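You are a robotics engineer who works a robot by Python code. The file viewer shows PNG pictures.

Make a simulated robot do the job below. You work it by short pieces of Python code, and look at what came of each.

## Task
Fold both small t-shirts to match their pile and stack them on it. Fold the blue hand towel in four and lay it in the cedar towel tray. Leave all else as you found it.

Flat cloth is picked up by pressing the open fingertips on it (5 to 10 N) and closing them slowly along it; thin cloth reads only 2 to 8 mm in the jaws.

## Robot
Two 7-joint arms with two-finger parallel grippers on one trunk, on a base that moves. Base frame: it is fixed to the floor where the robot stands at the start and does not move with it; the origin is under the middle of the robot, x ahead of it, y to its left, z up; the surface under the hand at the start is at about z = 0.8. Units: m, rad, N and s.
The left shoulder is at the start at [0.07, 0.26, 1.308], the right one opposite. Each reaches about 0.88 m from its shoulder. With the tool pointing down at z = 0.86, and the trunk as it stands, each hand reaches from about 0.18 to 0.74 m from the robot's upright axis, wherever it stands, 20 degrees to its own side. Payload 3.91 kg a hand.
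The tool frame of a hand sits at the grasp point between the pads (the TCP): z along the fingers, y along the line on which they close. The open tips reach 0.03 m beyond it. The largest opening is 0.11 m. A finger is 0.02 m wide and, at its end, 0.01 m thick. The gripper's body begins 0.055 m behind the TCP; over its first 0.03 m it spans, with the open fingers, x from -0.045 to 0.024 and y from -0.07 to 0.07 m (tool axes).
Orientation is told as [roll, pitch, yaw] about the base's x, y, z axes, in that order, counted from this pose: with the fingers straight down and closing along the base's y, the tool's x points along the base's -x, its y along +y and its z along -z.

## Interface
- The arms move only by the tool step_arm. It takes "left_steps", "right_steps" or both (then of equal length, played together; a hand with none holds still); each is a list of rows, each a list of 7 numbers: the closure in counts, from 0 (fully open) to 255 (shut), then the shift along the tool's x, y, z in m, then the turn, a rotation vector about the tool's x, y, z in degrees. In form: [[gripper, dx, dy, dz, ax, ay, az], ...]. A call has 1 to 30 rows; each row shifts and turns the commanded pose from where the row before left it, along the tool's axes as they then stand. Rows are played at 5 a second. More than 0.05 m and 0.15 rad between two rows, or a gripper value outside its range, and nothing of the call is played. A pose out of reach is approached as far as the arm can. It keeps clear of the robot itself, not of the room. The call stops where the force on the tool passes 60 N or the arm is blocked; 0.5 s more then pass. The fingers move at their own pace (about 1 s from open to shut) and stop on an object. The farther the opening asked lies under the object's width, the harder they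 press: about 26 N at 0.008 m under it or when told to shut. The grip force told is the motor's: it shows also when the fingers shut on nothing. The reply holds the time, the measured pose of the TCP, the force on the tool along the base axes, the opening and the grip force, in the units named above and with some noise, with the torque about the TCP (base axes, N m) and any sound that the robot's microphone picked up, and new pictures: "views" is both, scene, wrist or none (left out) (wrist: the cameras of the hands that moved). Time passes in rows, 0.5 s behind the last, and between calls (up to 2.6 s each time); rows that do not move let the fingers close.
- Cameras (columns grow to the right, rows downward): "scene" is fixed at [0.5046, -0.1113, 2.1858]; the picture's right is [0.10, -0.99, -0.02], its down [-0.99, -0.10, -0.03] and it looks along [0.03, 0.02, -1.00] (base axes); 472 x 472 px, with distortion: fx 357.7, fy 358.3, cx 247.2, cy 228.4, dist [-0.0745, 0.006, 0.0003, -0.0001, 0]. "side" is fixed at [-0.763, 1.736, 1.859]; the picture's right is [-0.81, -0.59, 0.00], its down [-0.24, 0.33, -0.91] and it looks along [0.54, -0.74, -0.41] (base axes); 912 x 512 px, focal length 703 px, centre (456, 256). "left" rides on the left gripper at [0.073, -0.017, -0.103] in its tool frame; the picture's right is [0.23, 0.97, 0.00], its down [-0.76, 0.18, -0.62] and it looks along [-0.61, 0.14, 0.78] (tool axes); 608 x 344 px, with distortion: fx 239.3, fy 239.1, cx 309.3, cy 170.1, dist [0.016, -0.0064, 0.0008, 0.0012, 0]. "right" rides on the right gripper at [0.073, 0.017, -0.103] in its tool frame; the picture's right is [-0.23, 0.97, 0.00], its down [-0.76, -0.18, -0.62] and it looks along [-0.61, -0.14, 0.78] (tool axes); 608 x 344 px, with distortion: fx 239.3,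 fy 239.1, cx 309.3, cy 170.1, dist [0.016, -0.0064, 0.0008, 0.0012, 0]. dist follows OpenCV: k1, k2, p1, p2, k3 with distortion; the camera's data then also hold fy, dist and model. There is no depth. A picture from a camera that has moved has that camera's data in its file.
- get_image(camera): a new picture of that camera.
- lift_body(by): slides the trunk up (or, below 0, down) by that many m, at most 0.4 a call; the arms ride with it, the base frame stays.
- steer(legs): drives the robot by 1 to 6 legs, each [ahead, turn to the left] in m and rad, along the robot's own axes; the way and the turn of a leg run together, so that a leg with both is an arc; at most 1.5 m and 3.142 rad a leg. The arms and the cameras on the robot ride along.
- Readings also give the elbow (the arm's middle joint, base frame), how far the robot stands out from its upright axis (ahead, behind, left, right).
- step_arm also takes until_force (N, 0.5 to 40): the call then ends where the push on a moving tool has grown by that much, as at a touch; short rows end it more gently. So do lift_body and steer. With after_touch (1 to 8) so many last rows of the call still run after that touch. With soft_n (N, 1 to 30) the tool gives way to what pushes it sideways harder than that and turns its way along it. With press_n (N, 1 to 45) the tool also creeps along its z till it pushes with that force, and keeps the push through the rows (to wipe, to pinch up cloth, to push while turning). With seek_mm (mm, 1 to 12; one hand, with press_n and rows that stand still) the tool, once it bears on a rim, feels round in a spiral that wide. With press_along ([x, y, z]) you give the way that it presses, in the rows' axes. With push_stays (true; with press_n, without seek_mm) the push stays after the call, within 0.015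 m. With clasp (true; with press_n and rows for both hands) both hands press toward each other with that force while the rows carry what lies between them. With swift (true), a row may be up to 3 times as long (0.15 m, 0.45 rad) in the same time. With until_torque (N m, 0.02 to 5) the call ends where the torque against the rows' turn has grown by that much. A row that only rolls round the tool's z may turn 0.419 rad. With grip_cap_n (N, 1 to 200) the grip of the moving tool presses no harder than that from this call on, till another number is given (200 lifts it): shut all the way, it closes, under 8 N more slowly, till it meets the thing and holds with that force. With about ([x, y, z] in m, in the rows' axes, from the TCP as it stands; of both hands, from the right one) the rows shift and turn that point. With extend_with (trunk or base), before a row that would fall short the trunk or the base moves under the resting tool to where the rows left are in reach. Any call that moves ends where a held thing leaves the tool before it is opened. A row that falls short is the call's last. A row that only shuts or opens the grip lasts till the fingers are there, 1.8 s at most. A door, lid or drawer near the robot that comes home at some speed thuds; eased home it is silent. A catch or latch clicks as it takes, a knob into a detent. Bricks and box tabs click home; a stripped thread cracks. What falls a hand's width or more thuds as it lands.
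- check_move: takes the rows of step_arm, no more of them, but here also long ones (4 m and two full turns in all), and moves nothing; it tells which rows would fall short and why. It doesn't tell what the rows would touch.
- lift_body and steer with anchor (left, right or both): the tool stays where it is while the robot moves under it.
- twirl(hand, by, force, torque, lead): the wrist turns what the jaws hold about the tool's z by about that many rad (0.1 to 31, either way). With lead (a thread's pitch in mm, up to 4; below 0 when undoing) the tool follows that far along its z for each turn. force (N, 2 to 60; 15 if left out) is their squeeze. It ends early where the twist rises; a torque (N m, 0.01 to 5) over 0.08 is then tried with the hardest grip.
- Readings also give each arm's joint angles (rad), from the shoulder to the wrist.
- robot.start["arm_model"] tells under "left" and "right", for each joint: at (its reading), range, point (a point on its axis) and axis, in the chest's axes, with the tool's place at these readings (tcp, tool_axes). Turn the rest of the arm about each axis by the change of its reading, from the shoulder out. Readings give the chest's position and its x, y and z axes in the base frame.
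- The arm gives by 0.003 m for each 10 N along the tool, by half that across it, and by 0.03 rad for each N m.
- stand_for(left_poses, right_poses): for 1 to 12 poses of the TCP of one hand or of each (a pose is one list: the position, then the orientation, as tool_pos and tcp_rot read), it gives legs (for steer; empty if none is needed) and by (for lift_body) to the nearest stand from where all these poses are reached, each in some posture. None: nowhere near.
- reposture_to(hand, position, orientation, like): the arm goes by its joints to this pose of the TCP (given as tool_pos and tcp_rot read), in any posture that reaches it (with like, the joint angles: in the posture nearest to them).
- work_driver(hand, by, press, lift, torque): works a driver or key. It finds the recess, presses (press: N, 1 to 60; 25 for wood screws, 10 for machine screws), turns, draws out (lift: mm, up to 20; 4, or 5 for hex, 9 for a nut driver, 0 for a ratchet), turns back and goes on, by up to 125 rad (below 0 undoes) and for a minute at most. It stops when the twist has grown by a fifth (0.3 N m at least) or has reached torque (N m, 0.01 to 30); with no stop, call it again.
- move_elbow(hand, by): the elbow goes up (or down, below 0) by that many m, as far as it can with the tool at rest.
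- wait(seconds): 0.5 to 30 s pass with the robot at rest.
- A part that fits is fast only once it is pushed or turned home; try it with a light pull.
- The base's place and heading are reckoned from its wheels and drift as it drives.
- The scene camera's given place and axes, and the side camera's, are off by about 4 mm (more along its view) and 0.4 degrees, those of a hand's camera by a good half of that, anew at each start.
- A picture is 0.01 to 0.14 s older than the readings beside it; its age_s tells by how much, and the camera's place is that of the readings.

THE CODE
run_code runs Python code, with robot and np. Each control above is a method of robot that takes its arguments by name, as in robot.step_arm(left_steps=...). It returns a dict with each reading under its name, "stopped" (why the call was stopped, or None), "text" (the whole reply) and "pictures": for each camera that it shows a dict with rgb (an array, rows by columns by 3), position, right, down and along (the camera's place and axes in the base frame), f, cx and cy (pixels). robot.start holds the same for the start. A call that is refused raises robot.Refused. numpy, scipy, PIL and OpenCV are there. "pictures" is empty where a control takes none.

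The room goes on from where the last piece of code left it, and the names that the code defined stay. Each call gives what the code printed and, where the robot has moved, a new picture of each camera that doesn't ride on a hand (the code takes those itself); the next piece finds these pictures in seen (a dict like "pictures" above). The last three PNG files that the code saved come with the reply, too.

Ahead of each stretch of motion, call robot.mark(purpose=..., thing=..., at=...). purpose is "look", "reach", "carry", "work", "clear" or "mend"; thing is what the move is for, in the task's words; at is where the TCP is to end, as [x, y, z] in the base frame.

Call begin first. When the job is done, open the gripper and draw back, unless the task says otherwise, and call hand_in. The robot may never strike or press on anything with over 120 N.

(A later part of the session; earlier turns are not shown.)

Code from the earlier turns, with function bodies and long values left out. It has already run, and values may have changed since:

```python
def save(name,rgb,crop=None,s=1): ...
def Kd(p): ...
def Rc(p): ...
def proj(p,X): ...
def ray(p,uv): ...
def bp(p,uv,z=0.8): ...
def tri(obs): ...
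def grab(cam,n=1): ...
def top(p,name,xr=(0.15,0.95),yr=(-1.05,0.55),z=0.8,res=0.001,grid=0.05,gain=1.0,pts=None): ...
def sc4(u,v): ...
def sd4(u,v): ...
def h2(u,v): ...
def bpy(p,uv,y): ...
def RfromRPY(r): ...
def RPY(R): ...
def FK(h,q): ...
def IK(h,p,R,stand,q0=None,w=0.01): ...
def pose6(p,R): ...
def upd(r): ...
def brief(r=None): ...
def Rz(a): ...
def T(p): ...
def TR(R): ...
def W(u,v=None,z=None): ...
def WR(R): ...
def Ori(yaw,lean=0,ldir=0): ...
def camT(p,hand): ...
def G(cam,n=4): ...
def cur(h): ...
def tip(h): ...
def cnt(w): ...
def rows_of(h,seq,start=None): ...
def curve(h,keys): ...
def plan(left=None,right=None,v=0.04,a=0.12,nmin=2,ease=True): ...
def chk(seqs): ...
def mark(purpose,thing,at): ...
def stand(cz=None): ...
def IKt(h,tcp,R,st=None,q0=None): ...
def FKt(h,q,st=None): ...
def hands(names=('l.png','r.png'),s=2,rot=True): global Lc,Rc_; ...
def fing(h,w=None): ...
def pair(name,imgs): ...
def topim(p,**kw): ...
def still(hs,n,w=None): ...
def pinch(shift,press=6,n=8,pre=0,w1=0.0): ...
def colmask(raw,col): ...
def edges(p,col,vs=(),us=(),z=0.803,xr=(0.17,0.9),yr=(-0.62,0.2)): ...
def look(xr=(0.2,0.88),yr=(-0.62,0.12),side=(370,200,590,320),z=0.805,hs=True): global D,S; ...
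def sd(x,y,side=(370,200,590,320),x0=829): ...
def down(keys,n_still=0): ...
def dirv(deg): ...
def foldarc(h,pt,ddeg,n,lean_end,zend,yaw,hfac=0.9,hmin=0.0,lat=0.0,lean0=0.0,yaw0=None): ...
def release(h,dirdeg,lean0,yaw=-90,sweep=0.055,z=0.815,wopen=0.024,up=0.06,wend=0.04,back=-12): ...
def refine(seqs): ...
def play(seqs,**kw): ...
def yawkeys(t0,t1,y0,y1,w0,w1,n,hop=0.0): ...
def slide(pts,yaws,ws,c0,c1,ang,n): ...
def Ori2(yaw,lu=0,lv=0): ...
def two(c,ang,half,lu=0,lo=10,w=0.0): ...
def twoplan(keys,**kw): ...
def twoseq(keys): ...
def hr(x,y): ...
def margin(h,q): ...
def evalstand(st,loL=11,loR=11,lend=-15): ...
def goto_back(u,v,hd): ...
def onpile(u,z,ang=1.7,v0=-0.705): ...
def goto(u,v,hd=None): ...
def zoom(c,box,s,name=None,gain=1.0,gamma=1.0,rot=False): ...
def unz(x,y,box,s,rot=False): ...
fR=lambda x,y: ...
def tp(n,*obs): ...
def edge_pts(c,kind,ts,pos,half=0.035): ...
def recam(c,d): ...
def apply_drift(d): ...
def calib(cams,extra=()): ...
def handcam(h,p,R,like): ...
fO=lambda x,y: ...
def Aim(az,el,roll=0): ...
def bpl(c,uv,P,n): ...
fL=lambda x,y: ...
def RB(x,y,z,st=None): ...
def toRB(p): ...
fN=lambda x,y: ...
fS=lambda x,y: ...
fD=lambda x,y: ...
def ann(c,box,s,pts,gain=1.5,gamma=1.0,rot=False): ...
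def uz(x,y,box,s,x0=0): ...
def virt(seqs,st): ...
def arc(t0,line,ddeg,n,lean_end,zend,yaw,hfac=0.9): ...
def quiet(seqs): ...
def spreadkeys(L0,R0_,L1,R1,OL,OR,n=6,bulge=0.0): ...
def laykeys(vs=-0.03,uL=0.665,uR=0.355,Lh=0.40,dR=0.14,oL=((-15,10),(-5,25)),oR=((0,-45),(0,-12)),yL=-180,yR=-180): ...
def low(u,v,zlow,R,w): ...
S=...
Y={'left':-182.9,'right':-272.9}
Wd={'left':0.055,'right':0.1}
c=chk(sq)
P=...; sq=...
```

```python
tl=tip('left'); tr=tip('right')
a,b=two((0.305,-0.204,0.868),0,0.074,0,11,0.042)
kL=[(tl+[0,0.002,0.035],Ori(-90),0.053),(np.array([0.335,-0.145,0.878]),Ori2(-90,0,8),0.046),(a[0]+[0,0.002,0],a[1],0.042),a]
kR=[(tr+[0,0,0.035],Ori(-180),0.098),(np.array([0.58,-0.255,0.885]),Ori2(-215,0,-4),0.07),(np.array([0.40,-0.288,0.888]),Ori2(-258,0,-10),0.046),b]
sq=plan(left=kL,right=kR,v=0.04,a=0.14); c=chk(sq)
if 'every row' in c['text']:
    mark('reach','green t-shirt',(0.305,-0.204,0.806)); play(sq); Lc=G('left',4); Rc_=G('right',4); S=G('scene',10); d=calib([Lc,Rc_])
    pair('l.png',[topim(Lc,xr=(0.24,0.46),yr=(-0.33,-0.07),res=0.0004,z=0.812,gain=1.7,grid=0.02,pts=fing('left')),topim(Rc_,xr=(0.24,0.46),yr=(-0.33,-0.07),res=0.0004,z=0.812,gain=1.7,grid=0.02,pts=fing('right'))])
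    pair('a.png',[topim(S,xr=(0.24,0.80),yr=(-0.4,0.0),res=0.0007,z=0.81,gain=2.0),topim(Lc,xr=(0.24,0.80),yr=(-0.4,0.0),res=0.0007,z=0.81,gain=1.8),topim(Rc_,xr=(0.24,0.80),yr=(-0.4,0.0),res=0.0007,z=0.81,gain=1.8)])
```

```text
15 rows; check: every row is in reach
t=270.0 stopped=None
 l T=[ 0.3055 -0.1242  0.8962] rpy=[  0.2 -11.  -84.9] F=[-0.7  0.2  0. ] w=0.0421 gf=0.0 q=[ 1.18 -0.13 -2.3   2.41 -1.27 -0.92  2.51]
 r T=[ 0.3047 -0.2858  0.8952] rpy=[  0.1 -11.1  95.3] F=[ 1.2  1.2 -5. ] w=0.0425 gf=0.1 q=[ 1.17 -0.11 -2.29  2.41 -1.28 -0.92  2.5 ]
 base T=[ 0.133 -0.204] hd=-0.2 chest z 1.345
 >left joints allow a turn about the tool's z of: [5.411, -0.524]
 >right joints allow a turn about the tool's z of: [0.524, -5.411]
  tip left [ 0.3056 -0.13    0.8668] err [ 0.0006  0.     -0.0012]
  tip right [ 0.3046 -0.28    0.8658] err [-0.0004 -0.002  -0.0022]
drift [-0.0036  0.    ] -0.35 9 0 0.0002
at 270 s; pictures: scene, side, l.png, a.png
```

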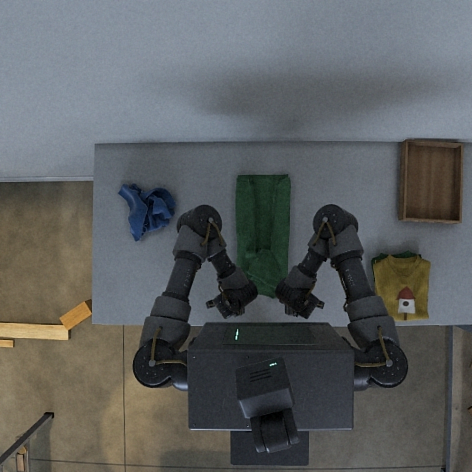

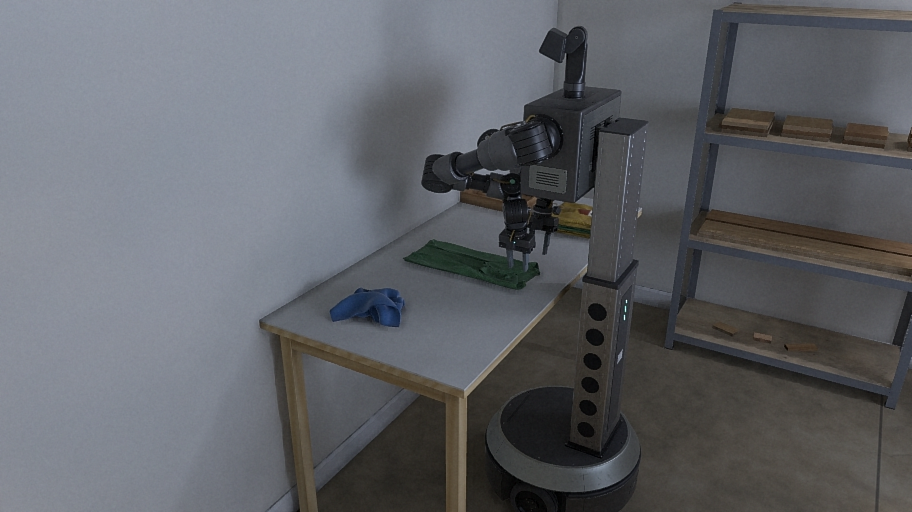

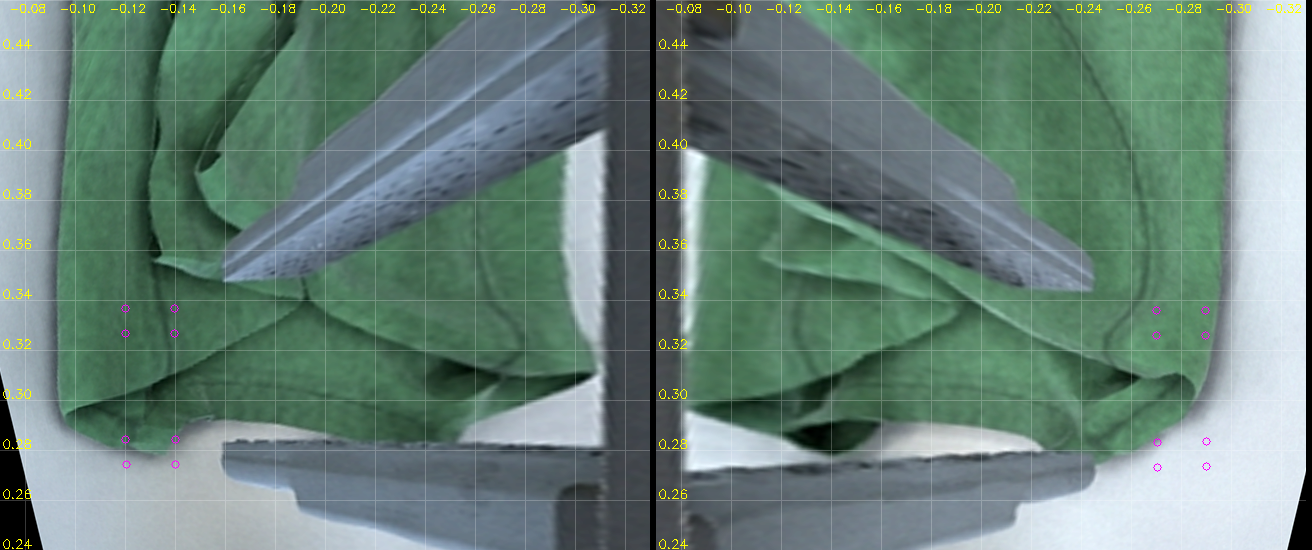

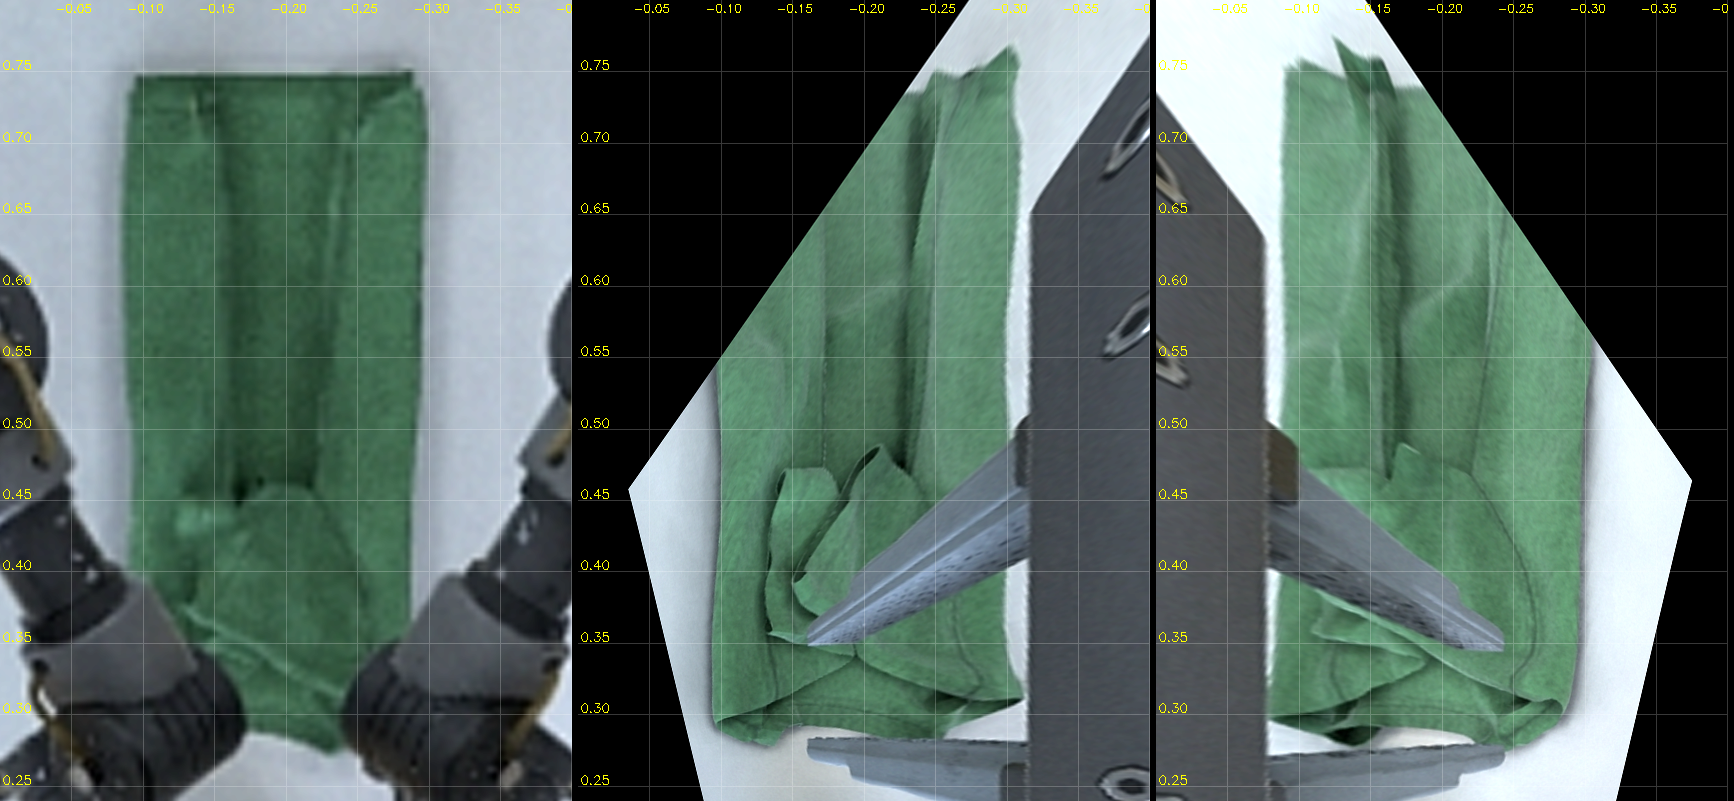

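```python
gL=(np.array([0.304,-0.118,0.810]),Ori2(-90,0,9),0.046); gR=(np.array([0.309,-0.270,0.810]),Ori2(-270,0,-9),0.046)
sq=plan(left=[(gL[0]+[0,-0.002,0.028],gL[1],gL[2]),gL],right=[(gR[0]+[0,-0.002,0.028],gR[1],gR[2]),gR],v=0.02)
c=chk(sq)
if 'every row' in c['text']:
    play(sq)
    pinch({'left':(0.019,0,0),'right':(0.019,0,0)},press=5,n=8,pre=5)
    Lc=G('left',3); Rc_=G('right',3)
    pair('a.png',[zoom(Lc,(170,130,440,344),3,None,1.7,rot=True),zoom(Rc_,(170,130,440,344),3,None,1.7,rot=True)])
```

```text
5 rows; check: every row is in reach
t=271.4 stopped=None
 l T=[ 0.3042 -0.1134  0.84  ] rpy=[  0.2  -9.4 -85. ] F=[-0.7  0.1  0.1] w=0.0463 gf=0.2 q=[ 1.02  0.06 -2.27  2.23 -1.14 -0.96  2.1 ]
 r T=[ 0.309  -0.2748  0.8393] rpy=[ 0.1 -9.  95.3] F=[ 0.8  1.6 -4.7] w=0.0464 gf=0.0 q=[ 1.04 -0.   -2.26  2.19 -1.14 -0.91  2.14]
 base T=[ 0.133 -0.204] hd=-0.2 chest z 1.345
 >left joints allow a turn about the tool's z of: [5.061, -0.873]
 >right joints allow a turn about the tool's z of: [0.873, -5.236]
  tip left [ 0.3043 -0.1183  0.8104] err [ 0.0003 -0.0003  0.0004]
  tip right [ 0.3089 -0.2701  0.8097] err [-0.0001 -0.0001 -0.0003]
t=274.4 stopped=None
 l T=[ 0.3214 -0.1146  0.8351] rpy=[  0.1  -9.5 -85.2] F=[-2.3  0.3  4.4] w=0.0067 gf=5.2 q=[ 1.03  0.12 -2.23  2.19 -1.08 -0.92  1.95]
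 r T=[ 0.3261 -0.2734  0.8346] rpy=[ 0.4 -9.1 95.4] F=[-1.7  1.9  5.2] w=0.0074 gf=9.2 q=[ 1.06  0.05 -2.23  2.15 -1.08 -0.86  2.  ]
 base T=[ 0.133 -0.203] hd=-0.2 chest z 1.346
 >left joints allow a turn about the tool's z of: [4.887, -1.047]
 >right joints allow a turn about the tool's z of: [1.047, -5.061]
[array([ 0.3214, -0.1195,  0.8055]), array([ 0.3258, -0.2686,  0.805 ])]
at 274 s; pictures: scene, side, a.png
```

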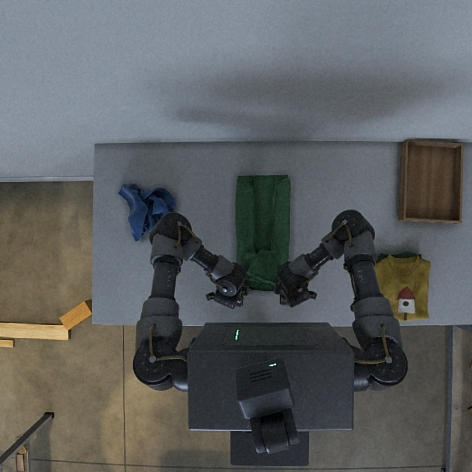

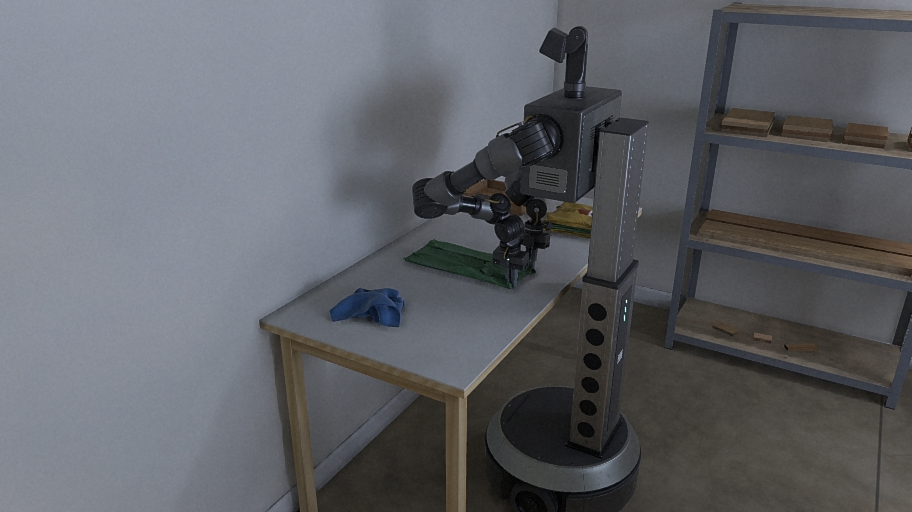

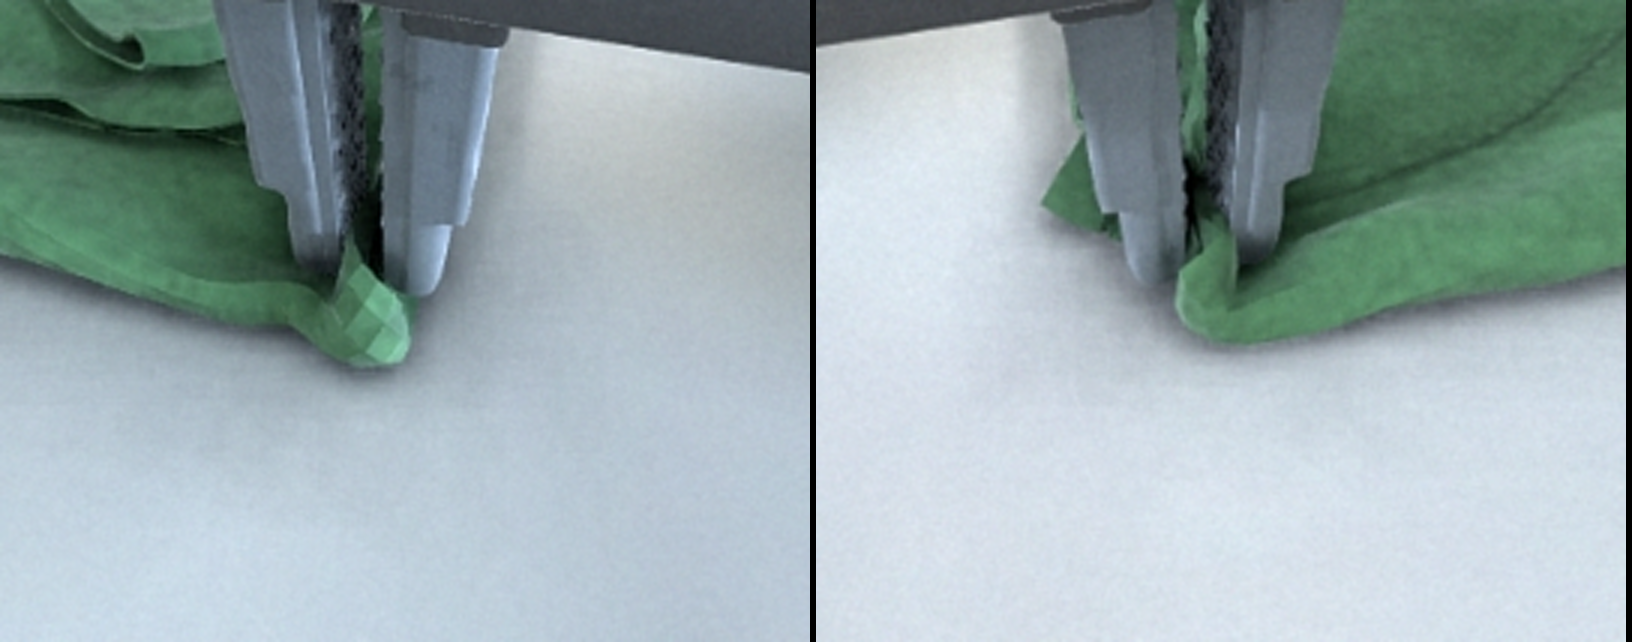

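```python
tl=tip('left'); tr=tip('right'); n=19; sq={'left':[],'right':[]}
E={'left':np.array([0.706,-0.124,0.836]),'right':np.array([0.709,-0.275,0.836])}
for i in range(1,n+1):
    s=i/n; ph=np.pi*(0.5*s+0.5*(3*s*s-2*s**3)); x=-np.cos(ph); f=(1+x)/2
    for h,t0,yw,sg in (('left',tl,-90,1),('right',tr,-270,-1)):
        t=t0+(E[h]-t0)*f; t[2]+=0.165*max(0,1-abs(x)**1.6)**0.9+0.003*max(0,np.sin(ph))**.5*(s<1)
        sq[h].append((t,Ori2(yw,20*np.clip((s-0.1)/0.85,0,1),sg*(9+1.5*min(1,4*s))),0.0))
c=chk(sq)
if 'every row' in c['text']:
    mark('work','green t-shirt',E['left']); play(sq)
    look(xr=(0.3,0.88),yr=(-0.5,0.1),side=(360,210,560,320))
```

```text
19 rows; check: left hand would fall short: row 18 (row 18: joint 3 at its end (1 is at the shoulder); short by 0.004 m and 0.017 rad; another posture of the arm reaches the last pose; with extend_with the robot looks for a place from which the rows are in reach)
right hand would fall short: row 18 (row 18: joint 3 at its end (1 is at the shoulder); short by 0.004 m and 0.0 rad; another posture of the arm reaches the last pose; with extend_with the robot looks for a place from which the rows are in reach)
at 274 s; pictures: scene, side
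```

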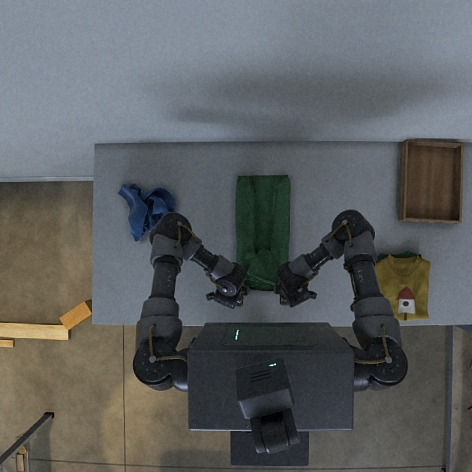

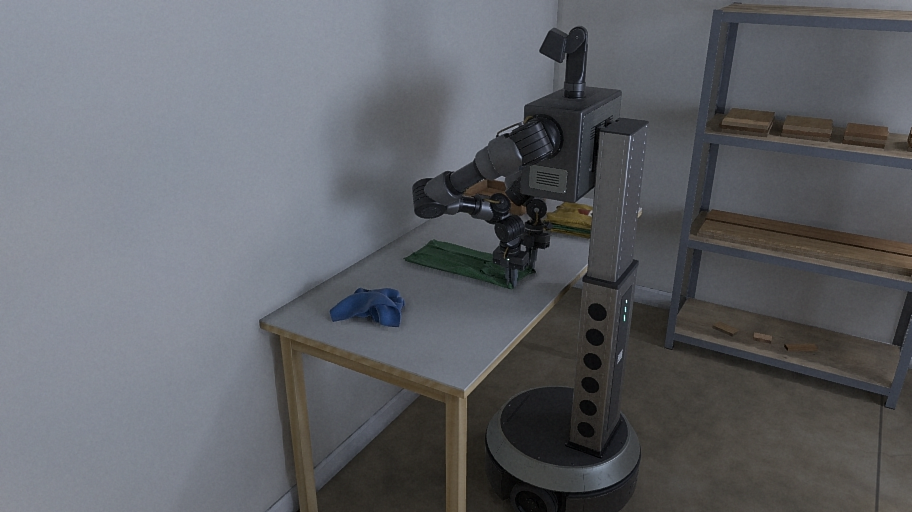

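```python
def halfarc(lean):
    sq={'left':[],'right':[]}
    for i in range(1,n+1):
        s=i/n; ph=np.pi*(0.5*s+0.5*(3*s*s-2*s**3)); x=-np.cos(ph); f=(1+x)/2
        for h,t0,yw,sg in (('left',tl,-90,1),('right',tr,-270,-1)):
            t=t0+(E[h]-t0)*f; t[2]+=0.165*max(0,1-abs(x)**1.6)**0.9+0.003*max(0,np.sin(ph))**.5*(s<1)
            sq[h].append((t,Ori2(yw,lean*np.clip((s-0.1)/0.85,0,1),sg*(9+1.5*min(1,4*s))),0.0))
    return sq
sq=halfarc(15); c=chk(sq)
if 'every row' in c['text']:
    mark('work','green t-shirt',E['left']); play(sq)
    look(xr=(0.3,0.88),yr=(-0.5,0.1),side=(360,210,560,320))
```

```text
19 rows; check: every row is in reach
t=278.6 stopped=None
 l T=[ 0.7153 -0.1176  0.8624] rpy=[-15.  -10.4 -83.4] F=[-0.9 -0.4  0.4] w=0.0040 gf=26.1 q=[ 1.31 -0.11 -2.32  0.57 -0.94  0.73  0.91]
 r T=[ 0.7185 -0.2828  0.8642] rpy=[ 14.5 -10.2  93.5] F=[ 1.4  2.4 -4.8] w=0.0067 gf=7.7 q=[ 1.31 -0.13 -2.31  0.54 -0.95  0.73  0.91]
 base T=[ 0.133 -0.204] hd=-0.2 chest z 1.345
 >left joints allow a turn about the tool's z of: [4.189, -2.269]
 >right joints allow a turn about the tool's z of: [2.269, -4.189]
  tip left [ 0.7077 -0.1231  0.8339] err [ 0.0017  0.0009 -0.0021]
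  tip right [ 0.7111 -0.2775  0.8356] err [ 0.0021 -0.0025 -0.0004]
at 279 s; pictures: scene, side, a.png, l.png, r.png
```

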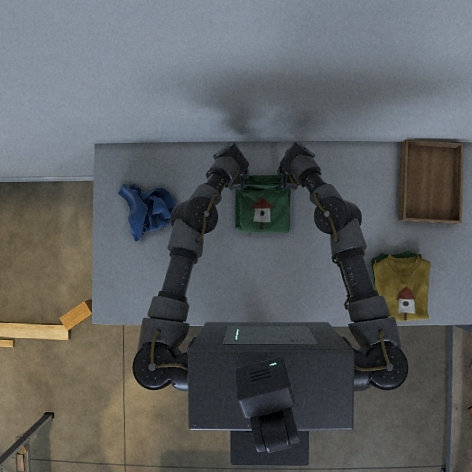

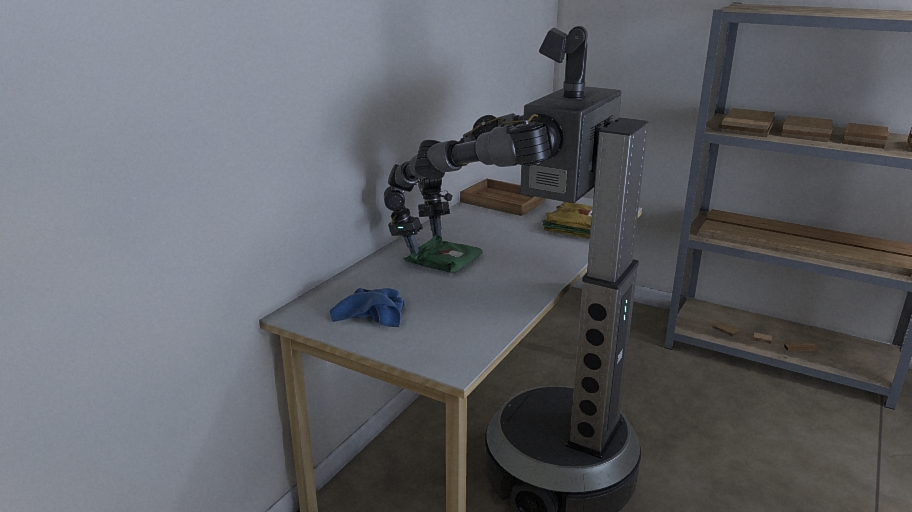

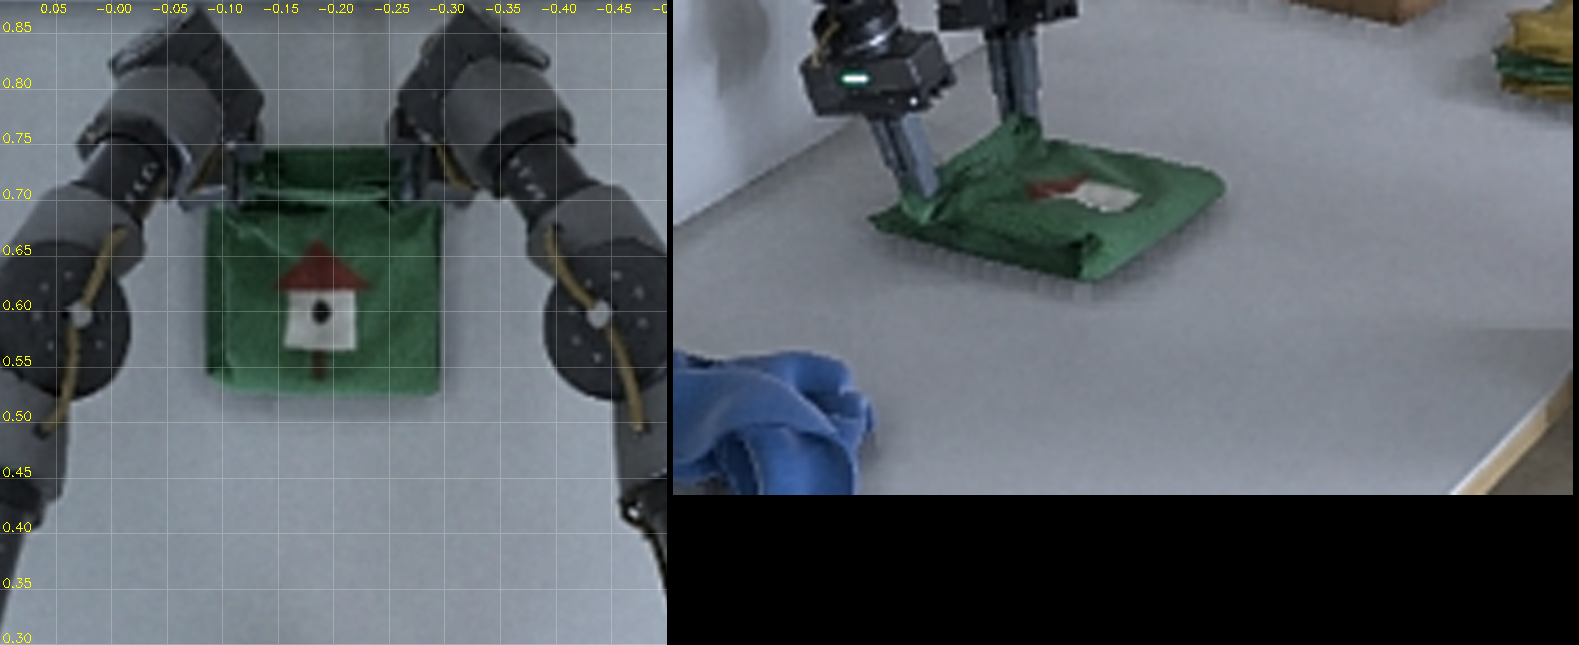

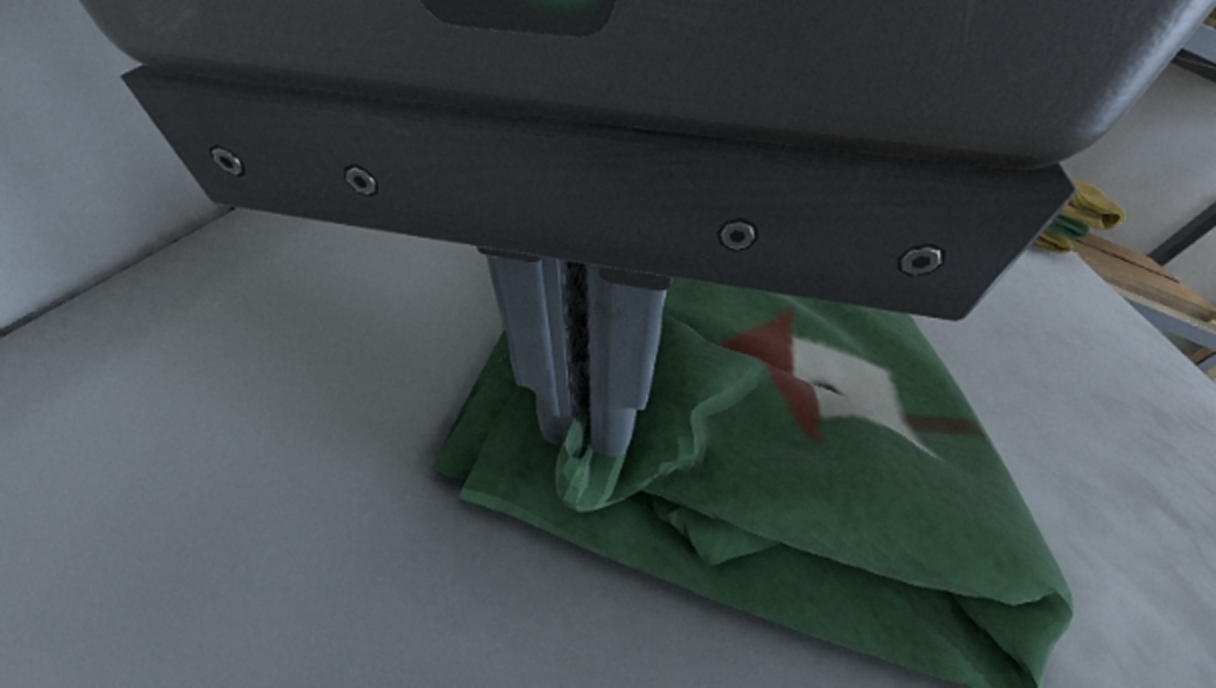

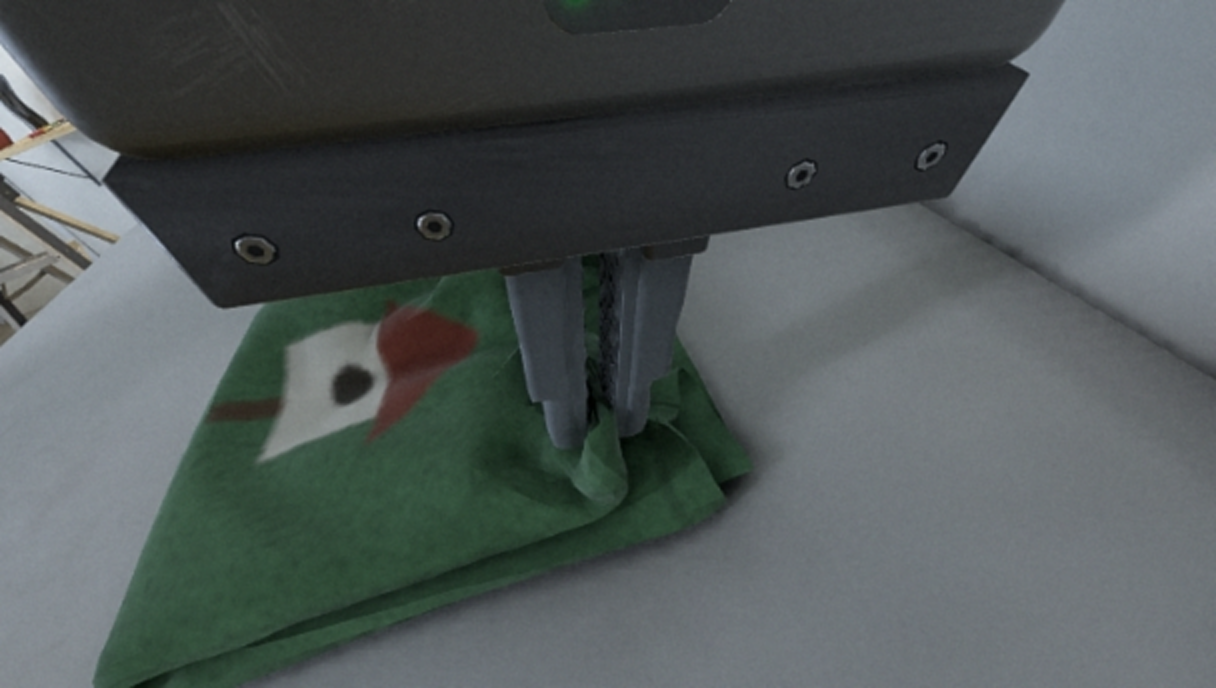

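```python
sq={}
for h,yw,sg in (('left',-90,1),('right',-270,-1)):
    t0=tip(h)+[0.005,0.005,0]; out=[(t0,Ori2(yw,13,sg*10.5),0.0)]
    prof=[(0.0,0.5,10,0.833),(0.002,0.9,6,0.830),(0.008,1,2,0.827),(0.018,1,-2,0.825),(0.030,1,-6,0.824),(0.042,1,-10,0.823),(0.054,1,-13,0.823),(0.064,1,-14,0.824),(0.069,1,-12,0.84),(0.066,1.2,-8,0.87),(0.055,1.4,-6,0.89)]
    for du,o,l,z in prof:
        R=Ori2(yw,l,sg*10.5); w=0.024*o; y=R[:,1]*np.sign(R[0,1])
        pu=t0+[du,0,0]; pu[2]=z; out.append((pu+y*w/2,R,w))
    sq[h]=out
c=chk(sq)
if 'every row' in c['text']:
    mark('clear','green t-shirt',sq['left'][-1][0]); play(sq)
    look(xr=(0.3,0.88),yr=(-0.5,0.1),side=(360,210,560,320))
```

```text
12 rows; check: every row is in reach
t=281.5 stopped=None
 l T=[ 0.7823 -0.1133  0.9209] rpy=[  5.7 -10.3 -85.7] F=[-0.9  0.5  0.1] w=0.0338 gf=0.1 q=[ 1.44  0.08 -2.05  0.92 -0.88  0.21  0.95]
 r T=[ 0.7853 -0.2785  0.9206] rpy=[ -5.6 -10.6  95.4] F=[ 0.8  1.4 -5.1] w=0.0331 gf=0.1 q=[ 1.44  0.04 -2.08  0.88 -0.87  0.23  0.98]
 base T=[ 0.133 -0.204] hd=-0.2 chest z 1.346
 >left joints allow a turn about the tool's z of: [4.363, -5.061]
 >right joints allow a turn about the tool's z of: [4.712, -4.363]
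  tip left [ 0.7852 -0.1187  0.8915] err [ 0.0008 -0.0008 -0.0002]
  tip right [ 0.7882 -0.273   0.8913] err [ 0.0004 -0.0004 -0.0005]
at 282 s; pictures: scene, side, a.png, l.png, r.png
```

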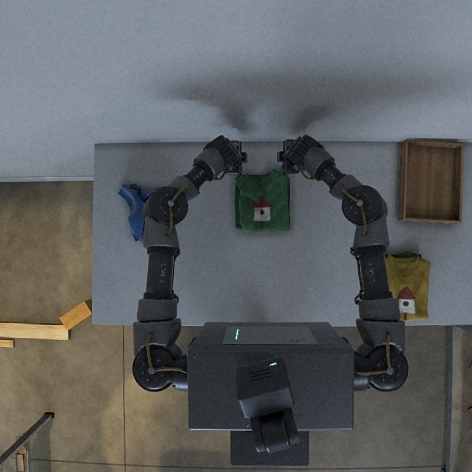

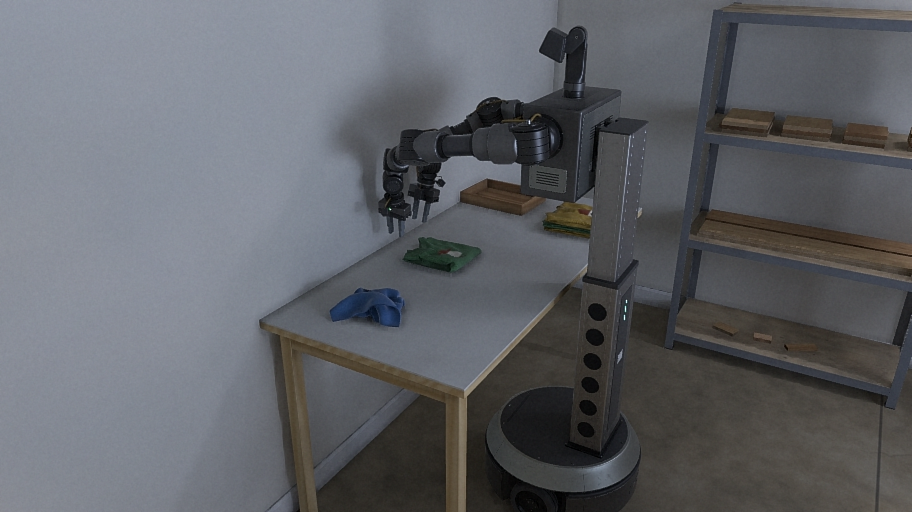

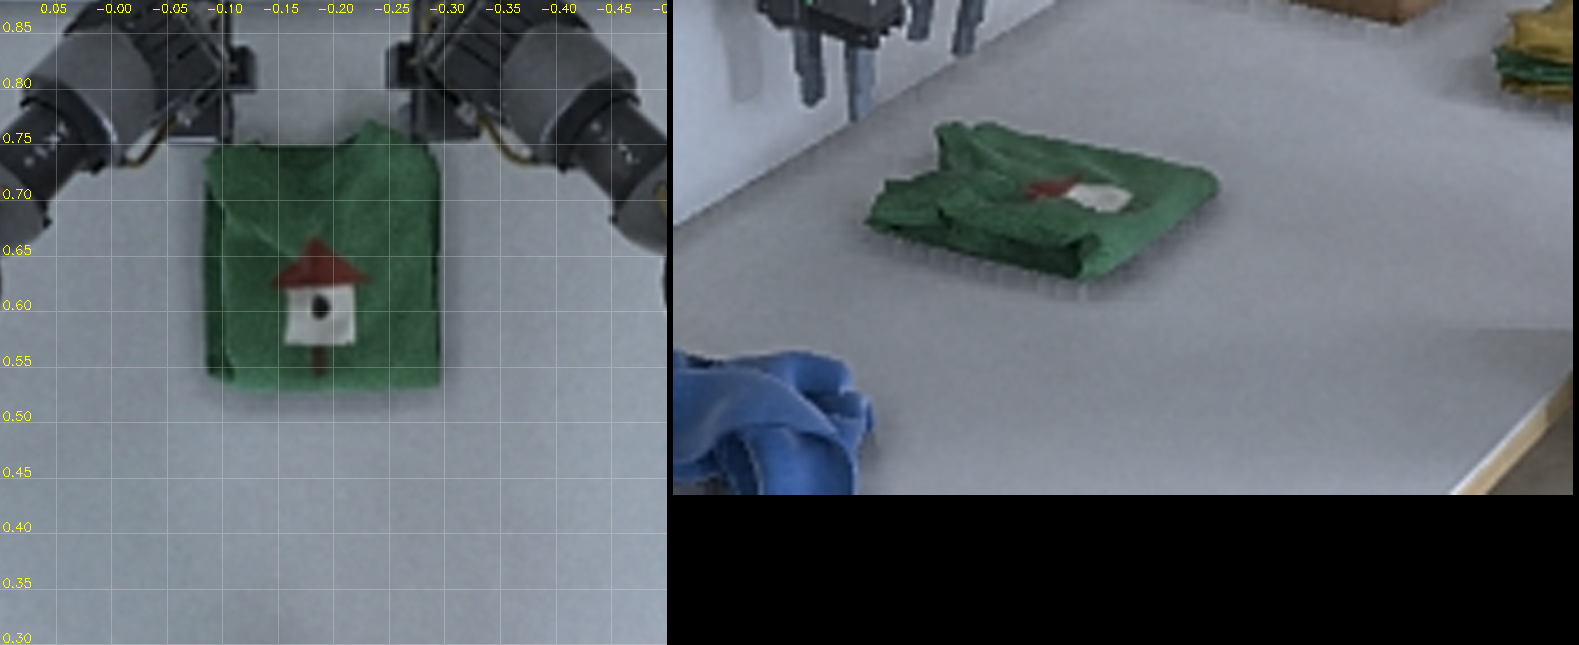

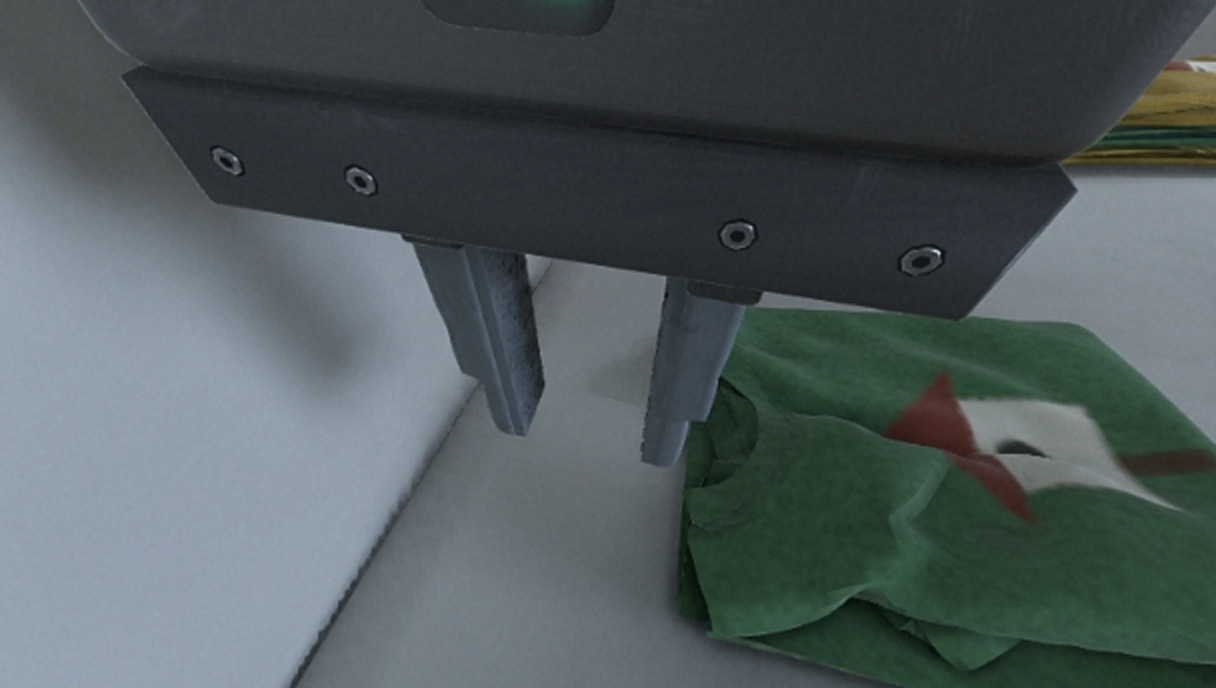

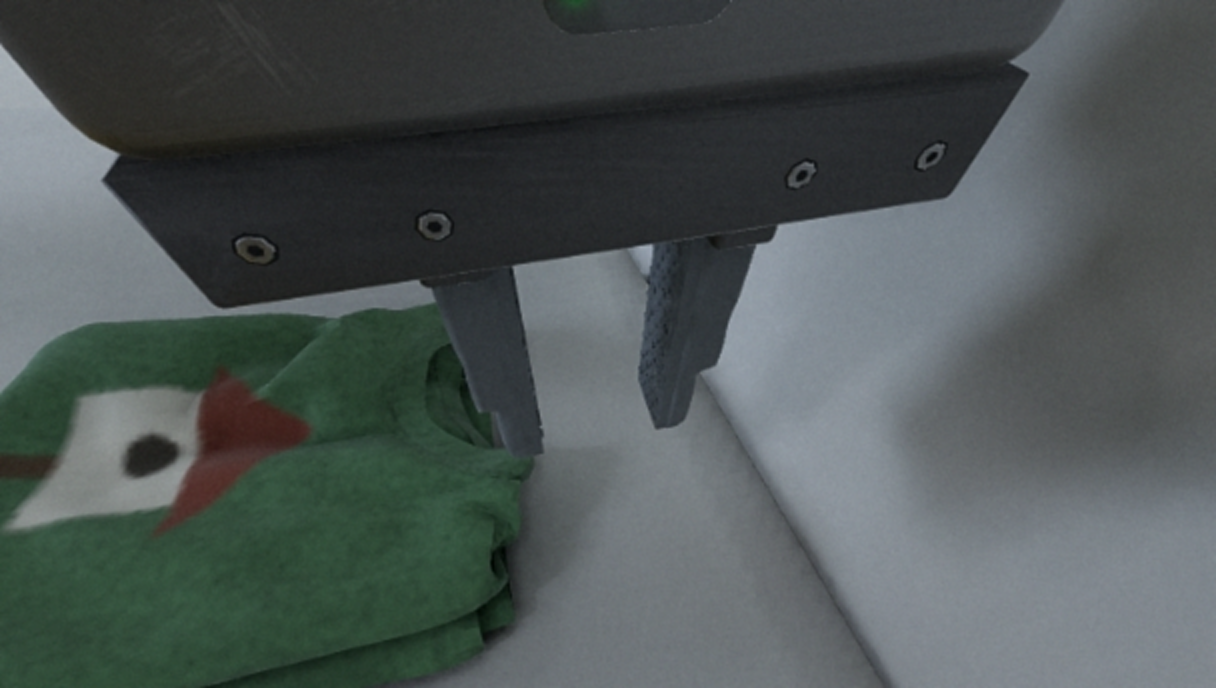

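```python
sq=twoplan([((0.68,-0.196,0.905),0,0.075,-7,11,0.04),((0.56,-0.198,0.895),0,0.072,-8,11,0.046),((0.545,-0.199,0.872),0,0.071,-8,11,0.046)],v=0.04)
c=chk(sq)
if 'every row' in c['text']:
    mark('reach','green t-shirt',(0.55,-0.199,0.81)); play(sq); Lc=G('left',4); Rc_=G('right',4); S=G('scene',10); D=G('side',8)
    pair('l.png',[topim(Lc,xr=(0.48,0.78),yr=(-0.33,-0.07),res=0.0004,z=0.818,gain=1.7,grid=0.02,pts=fing('left')),topim(Rc_,xr=(0.48,0.78),yr=(-0.33,-0.07),res=0.0004,z=0.818,gain=1.7,grid=0.02,pts=fing('right'))])
    pair('a.png',[topim(S,xr=(0.15,0.5),yr=(-0.88,-0.54),res=0.0005,z=0.855,gain=1.9,grid=0.02),zoom(D,(530,190,630,250),9,None,1.8)])
```

```text
8 rows; check: every row is in reach
t=283.5 stopped=None
 l T=[ 0.5409 -0.1214  0.9006] rpy=[  8.3 -10.7 -85.9] F=[-0.6  0.1  0.1] w=0.0448 gf=0.1 q=[ 1.36  0.29 -2.04  1.96 -0.94 -0.53  1.54]
 r T=[ 0.5411 -0.2751  0.9003] rpy=[ -8.4 -10.7  95.6] F=[ 0.6  1.5 -5.4] w=0.0463 gf=0.1 q=[ 1.36  0.26 -2.04  1.95 -0.95 -0.53  1.58]
 base T=[ 0.133 -0.204] hd=-0.2 chest z 1.345
 >left joints allow a turn about the tool's z of: [4.712, -1.571]
 >right joints allow a turn about the tool's z of: [1.571, -4.712]
  tip left [ 0.5452 -0.127   0.8714] err [ 0.0002  0.001  -0.0006]
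  tip right [ 0.5454 -0.2696  0.8711] err [ 0.0004  0.0004 -0.0009]
at 284 s; pictures: scene, side, l.png, a.png
```

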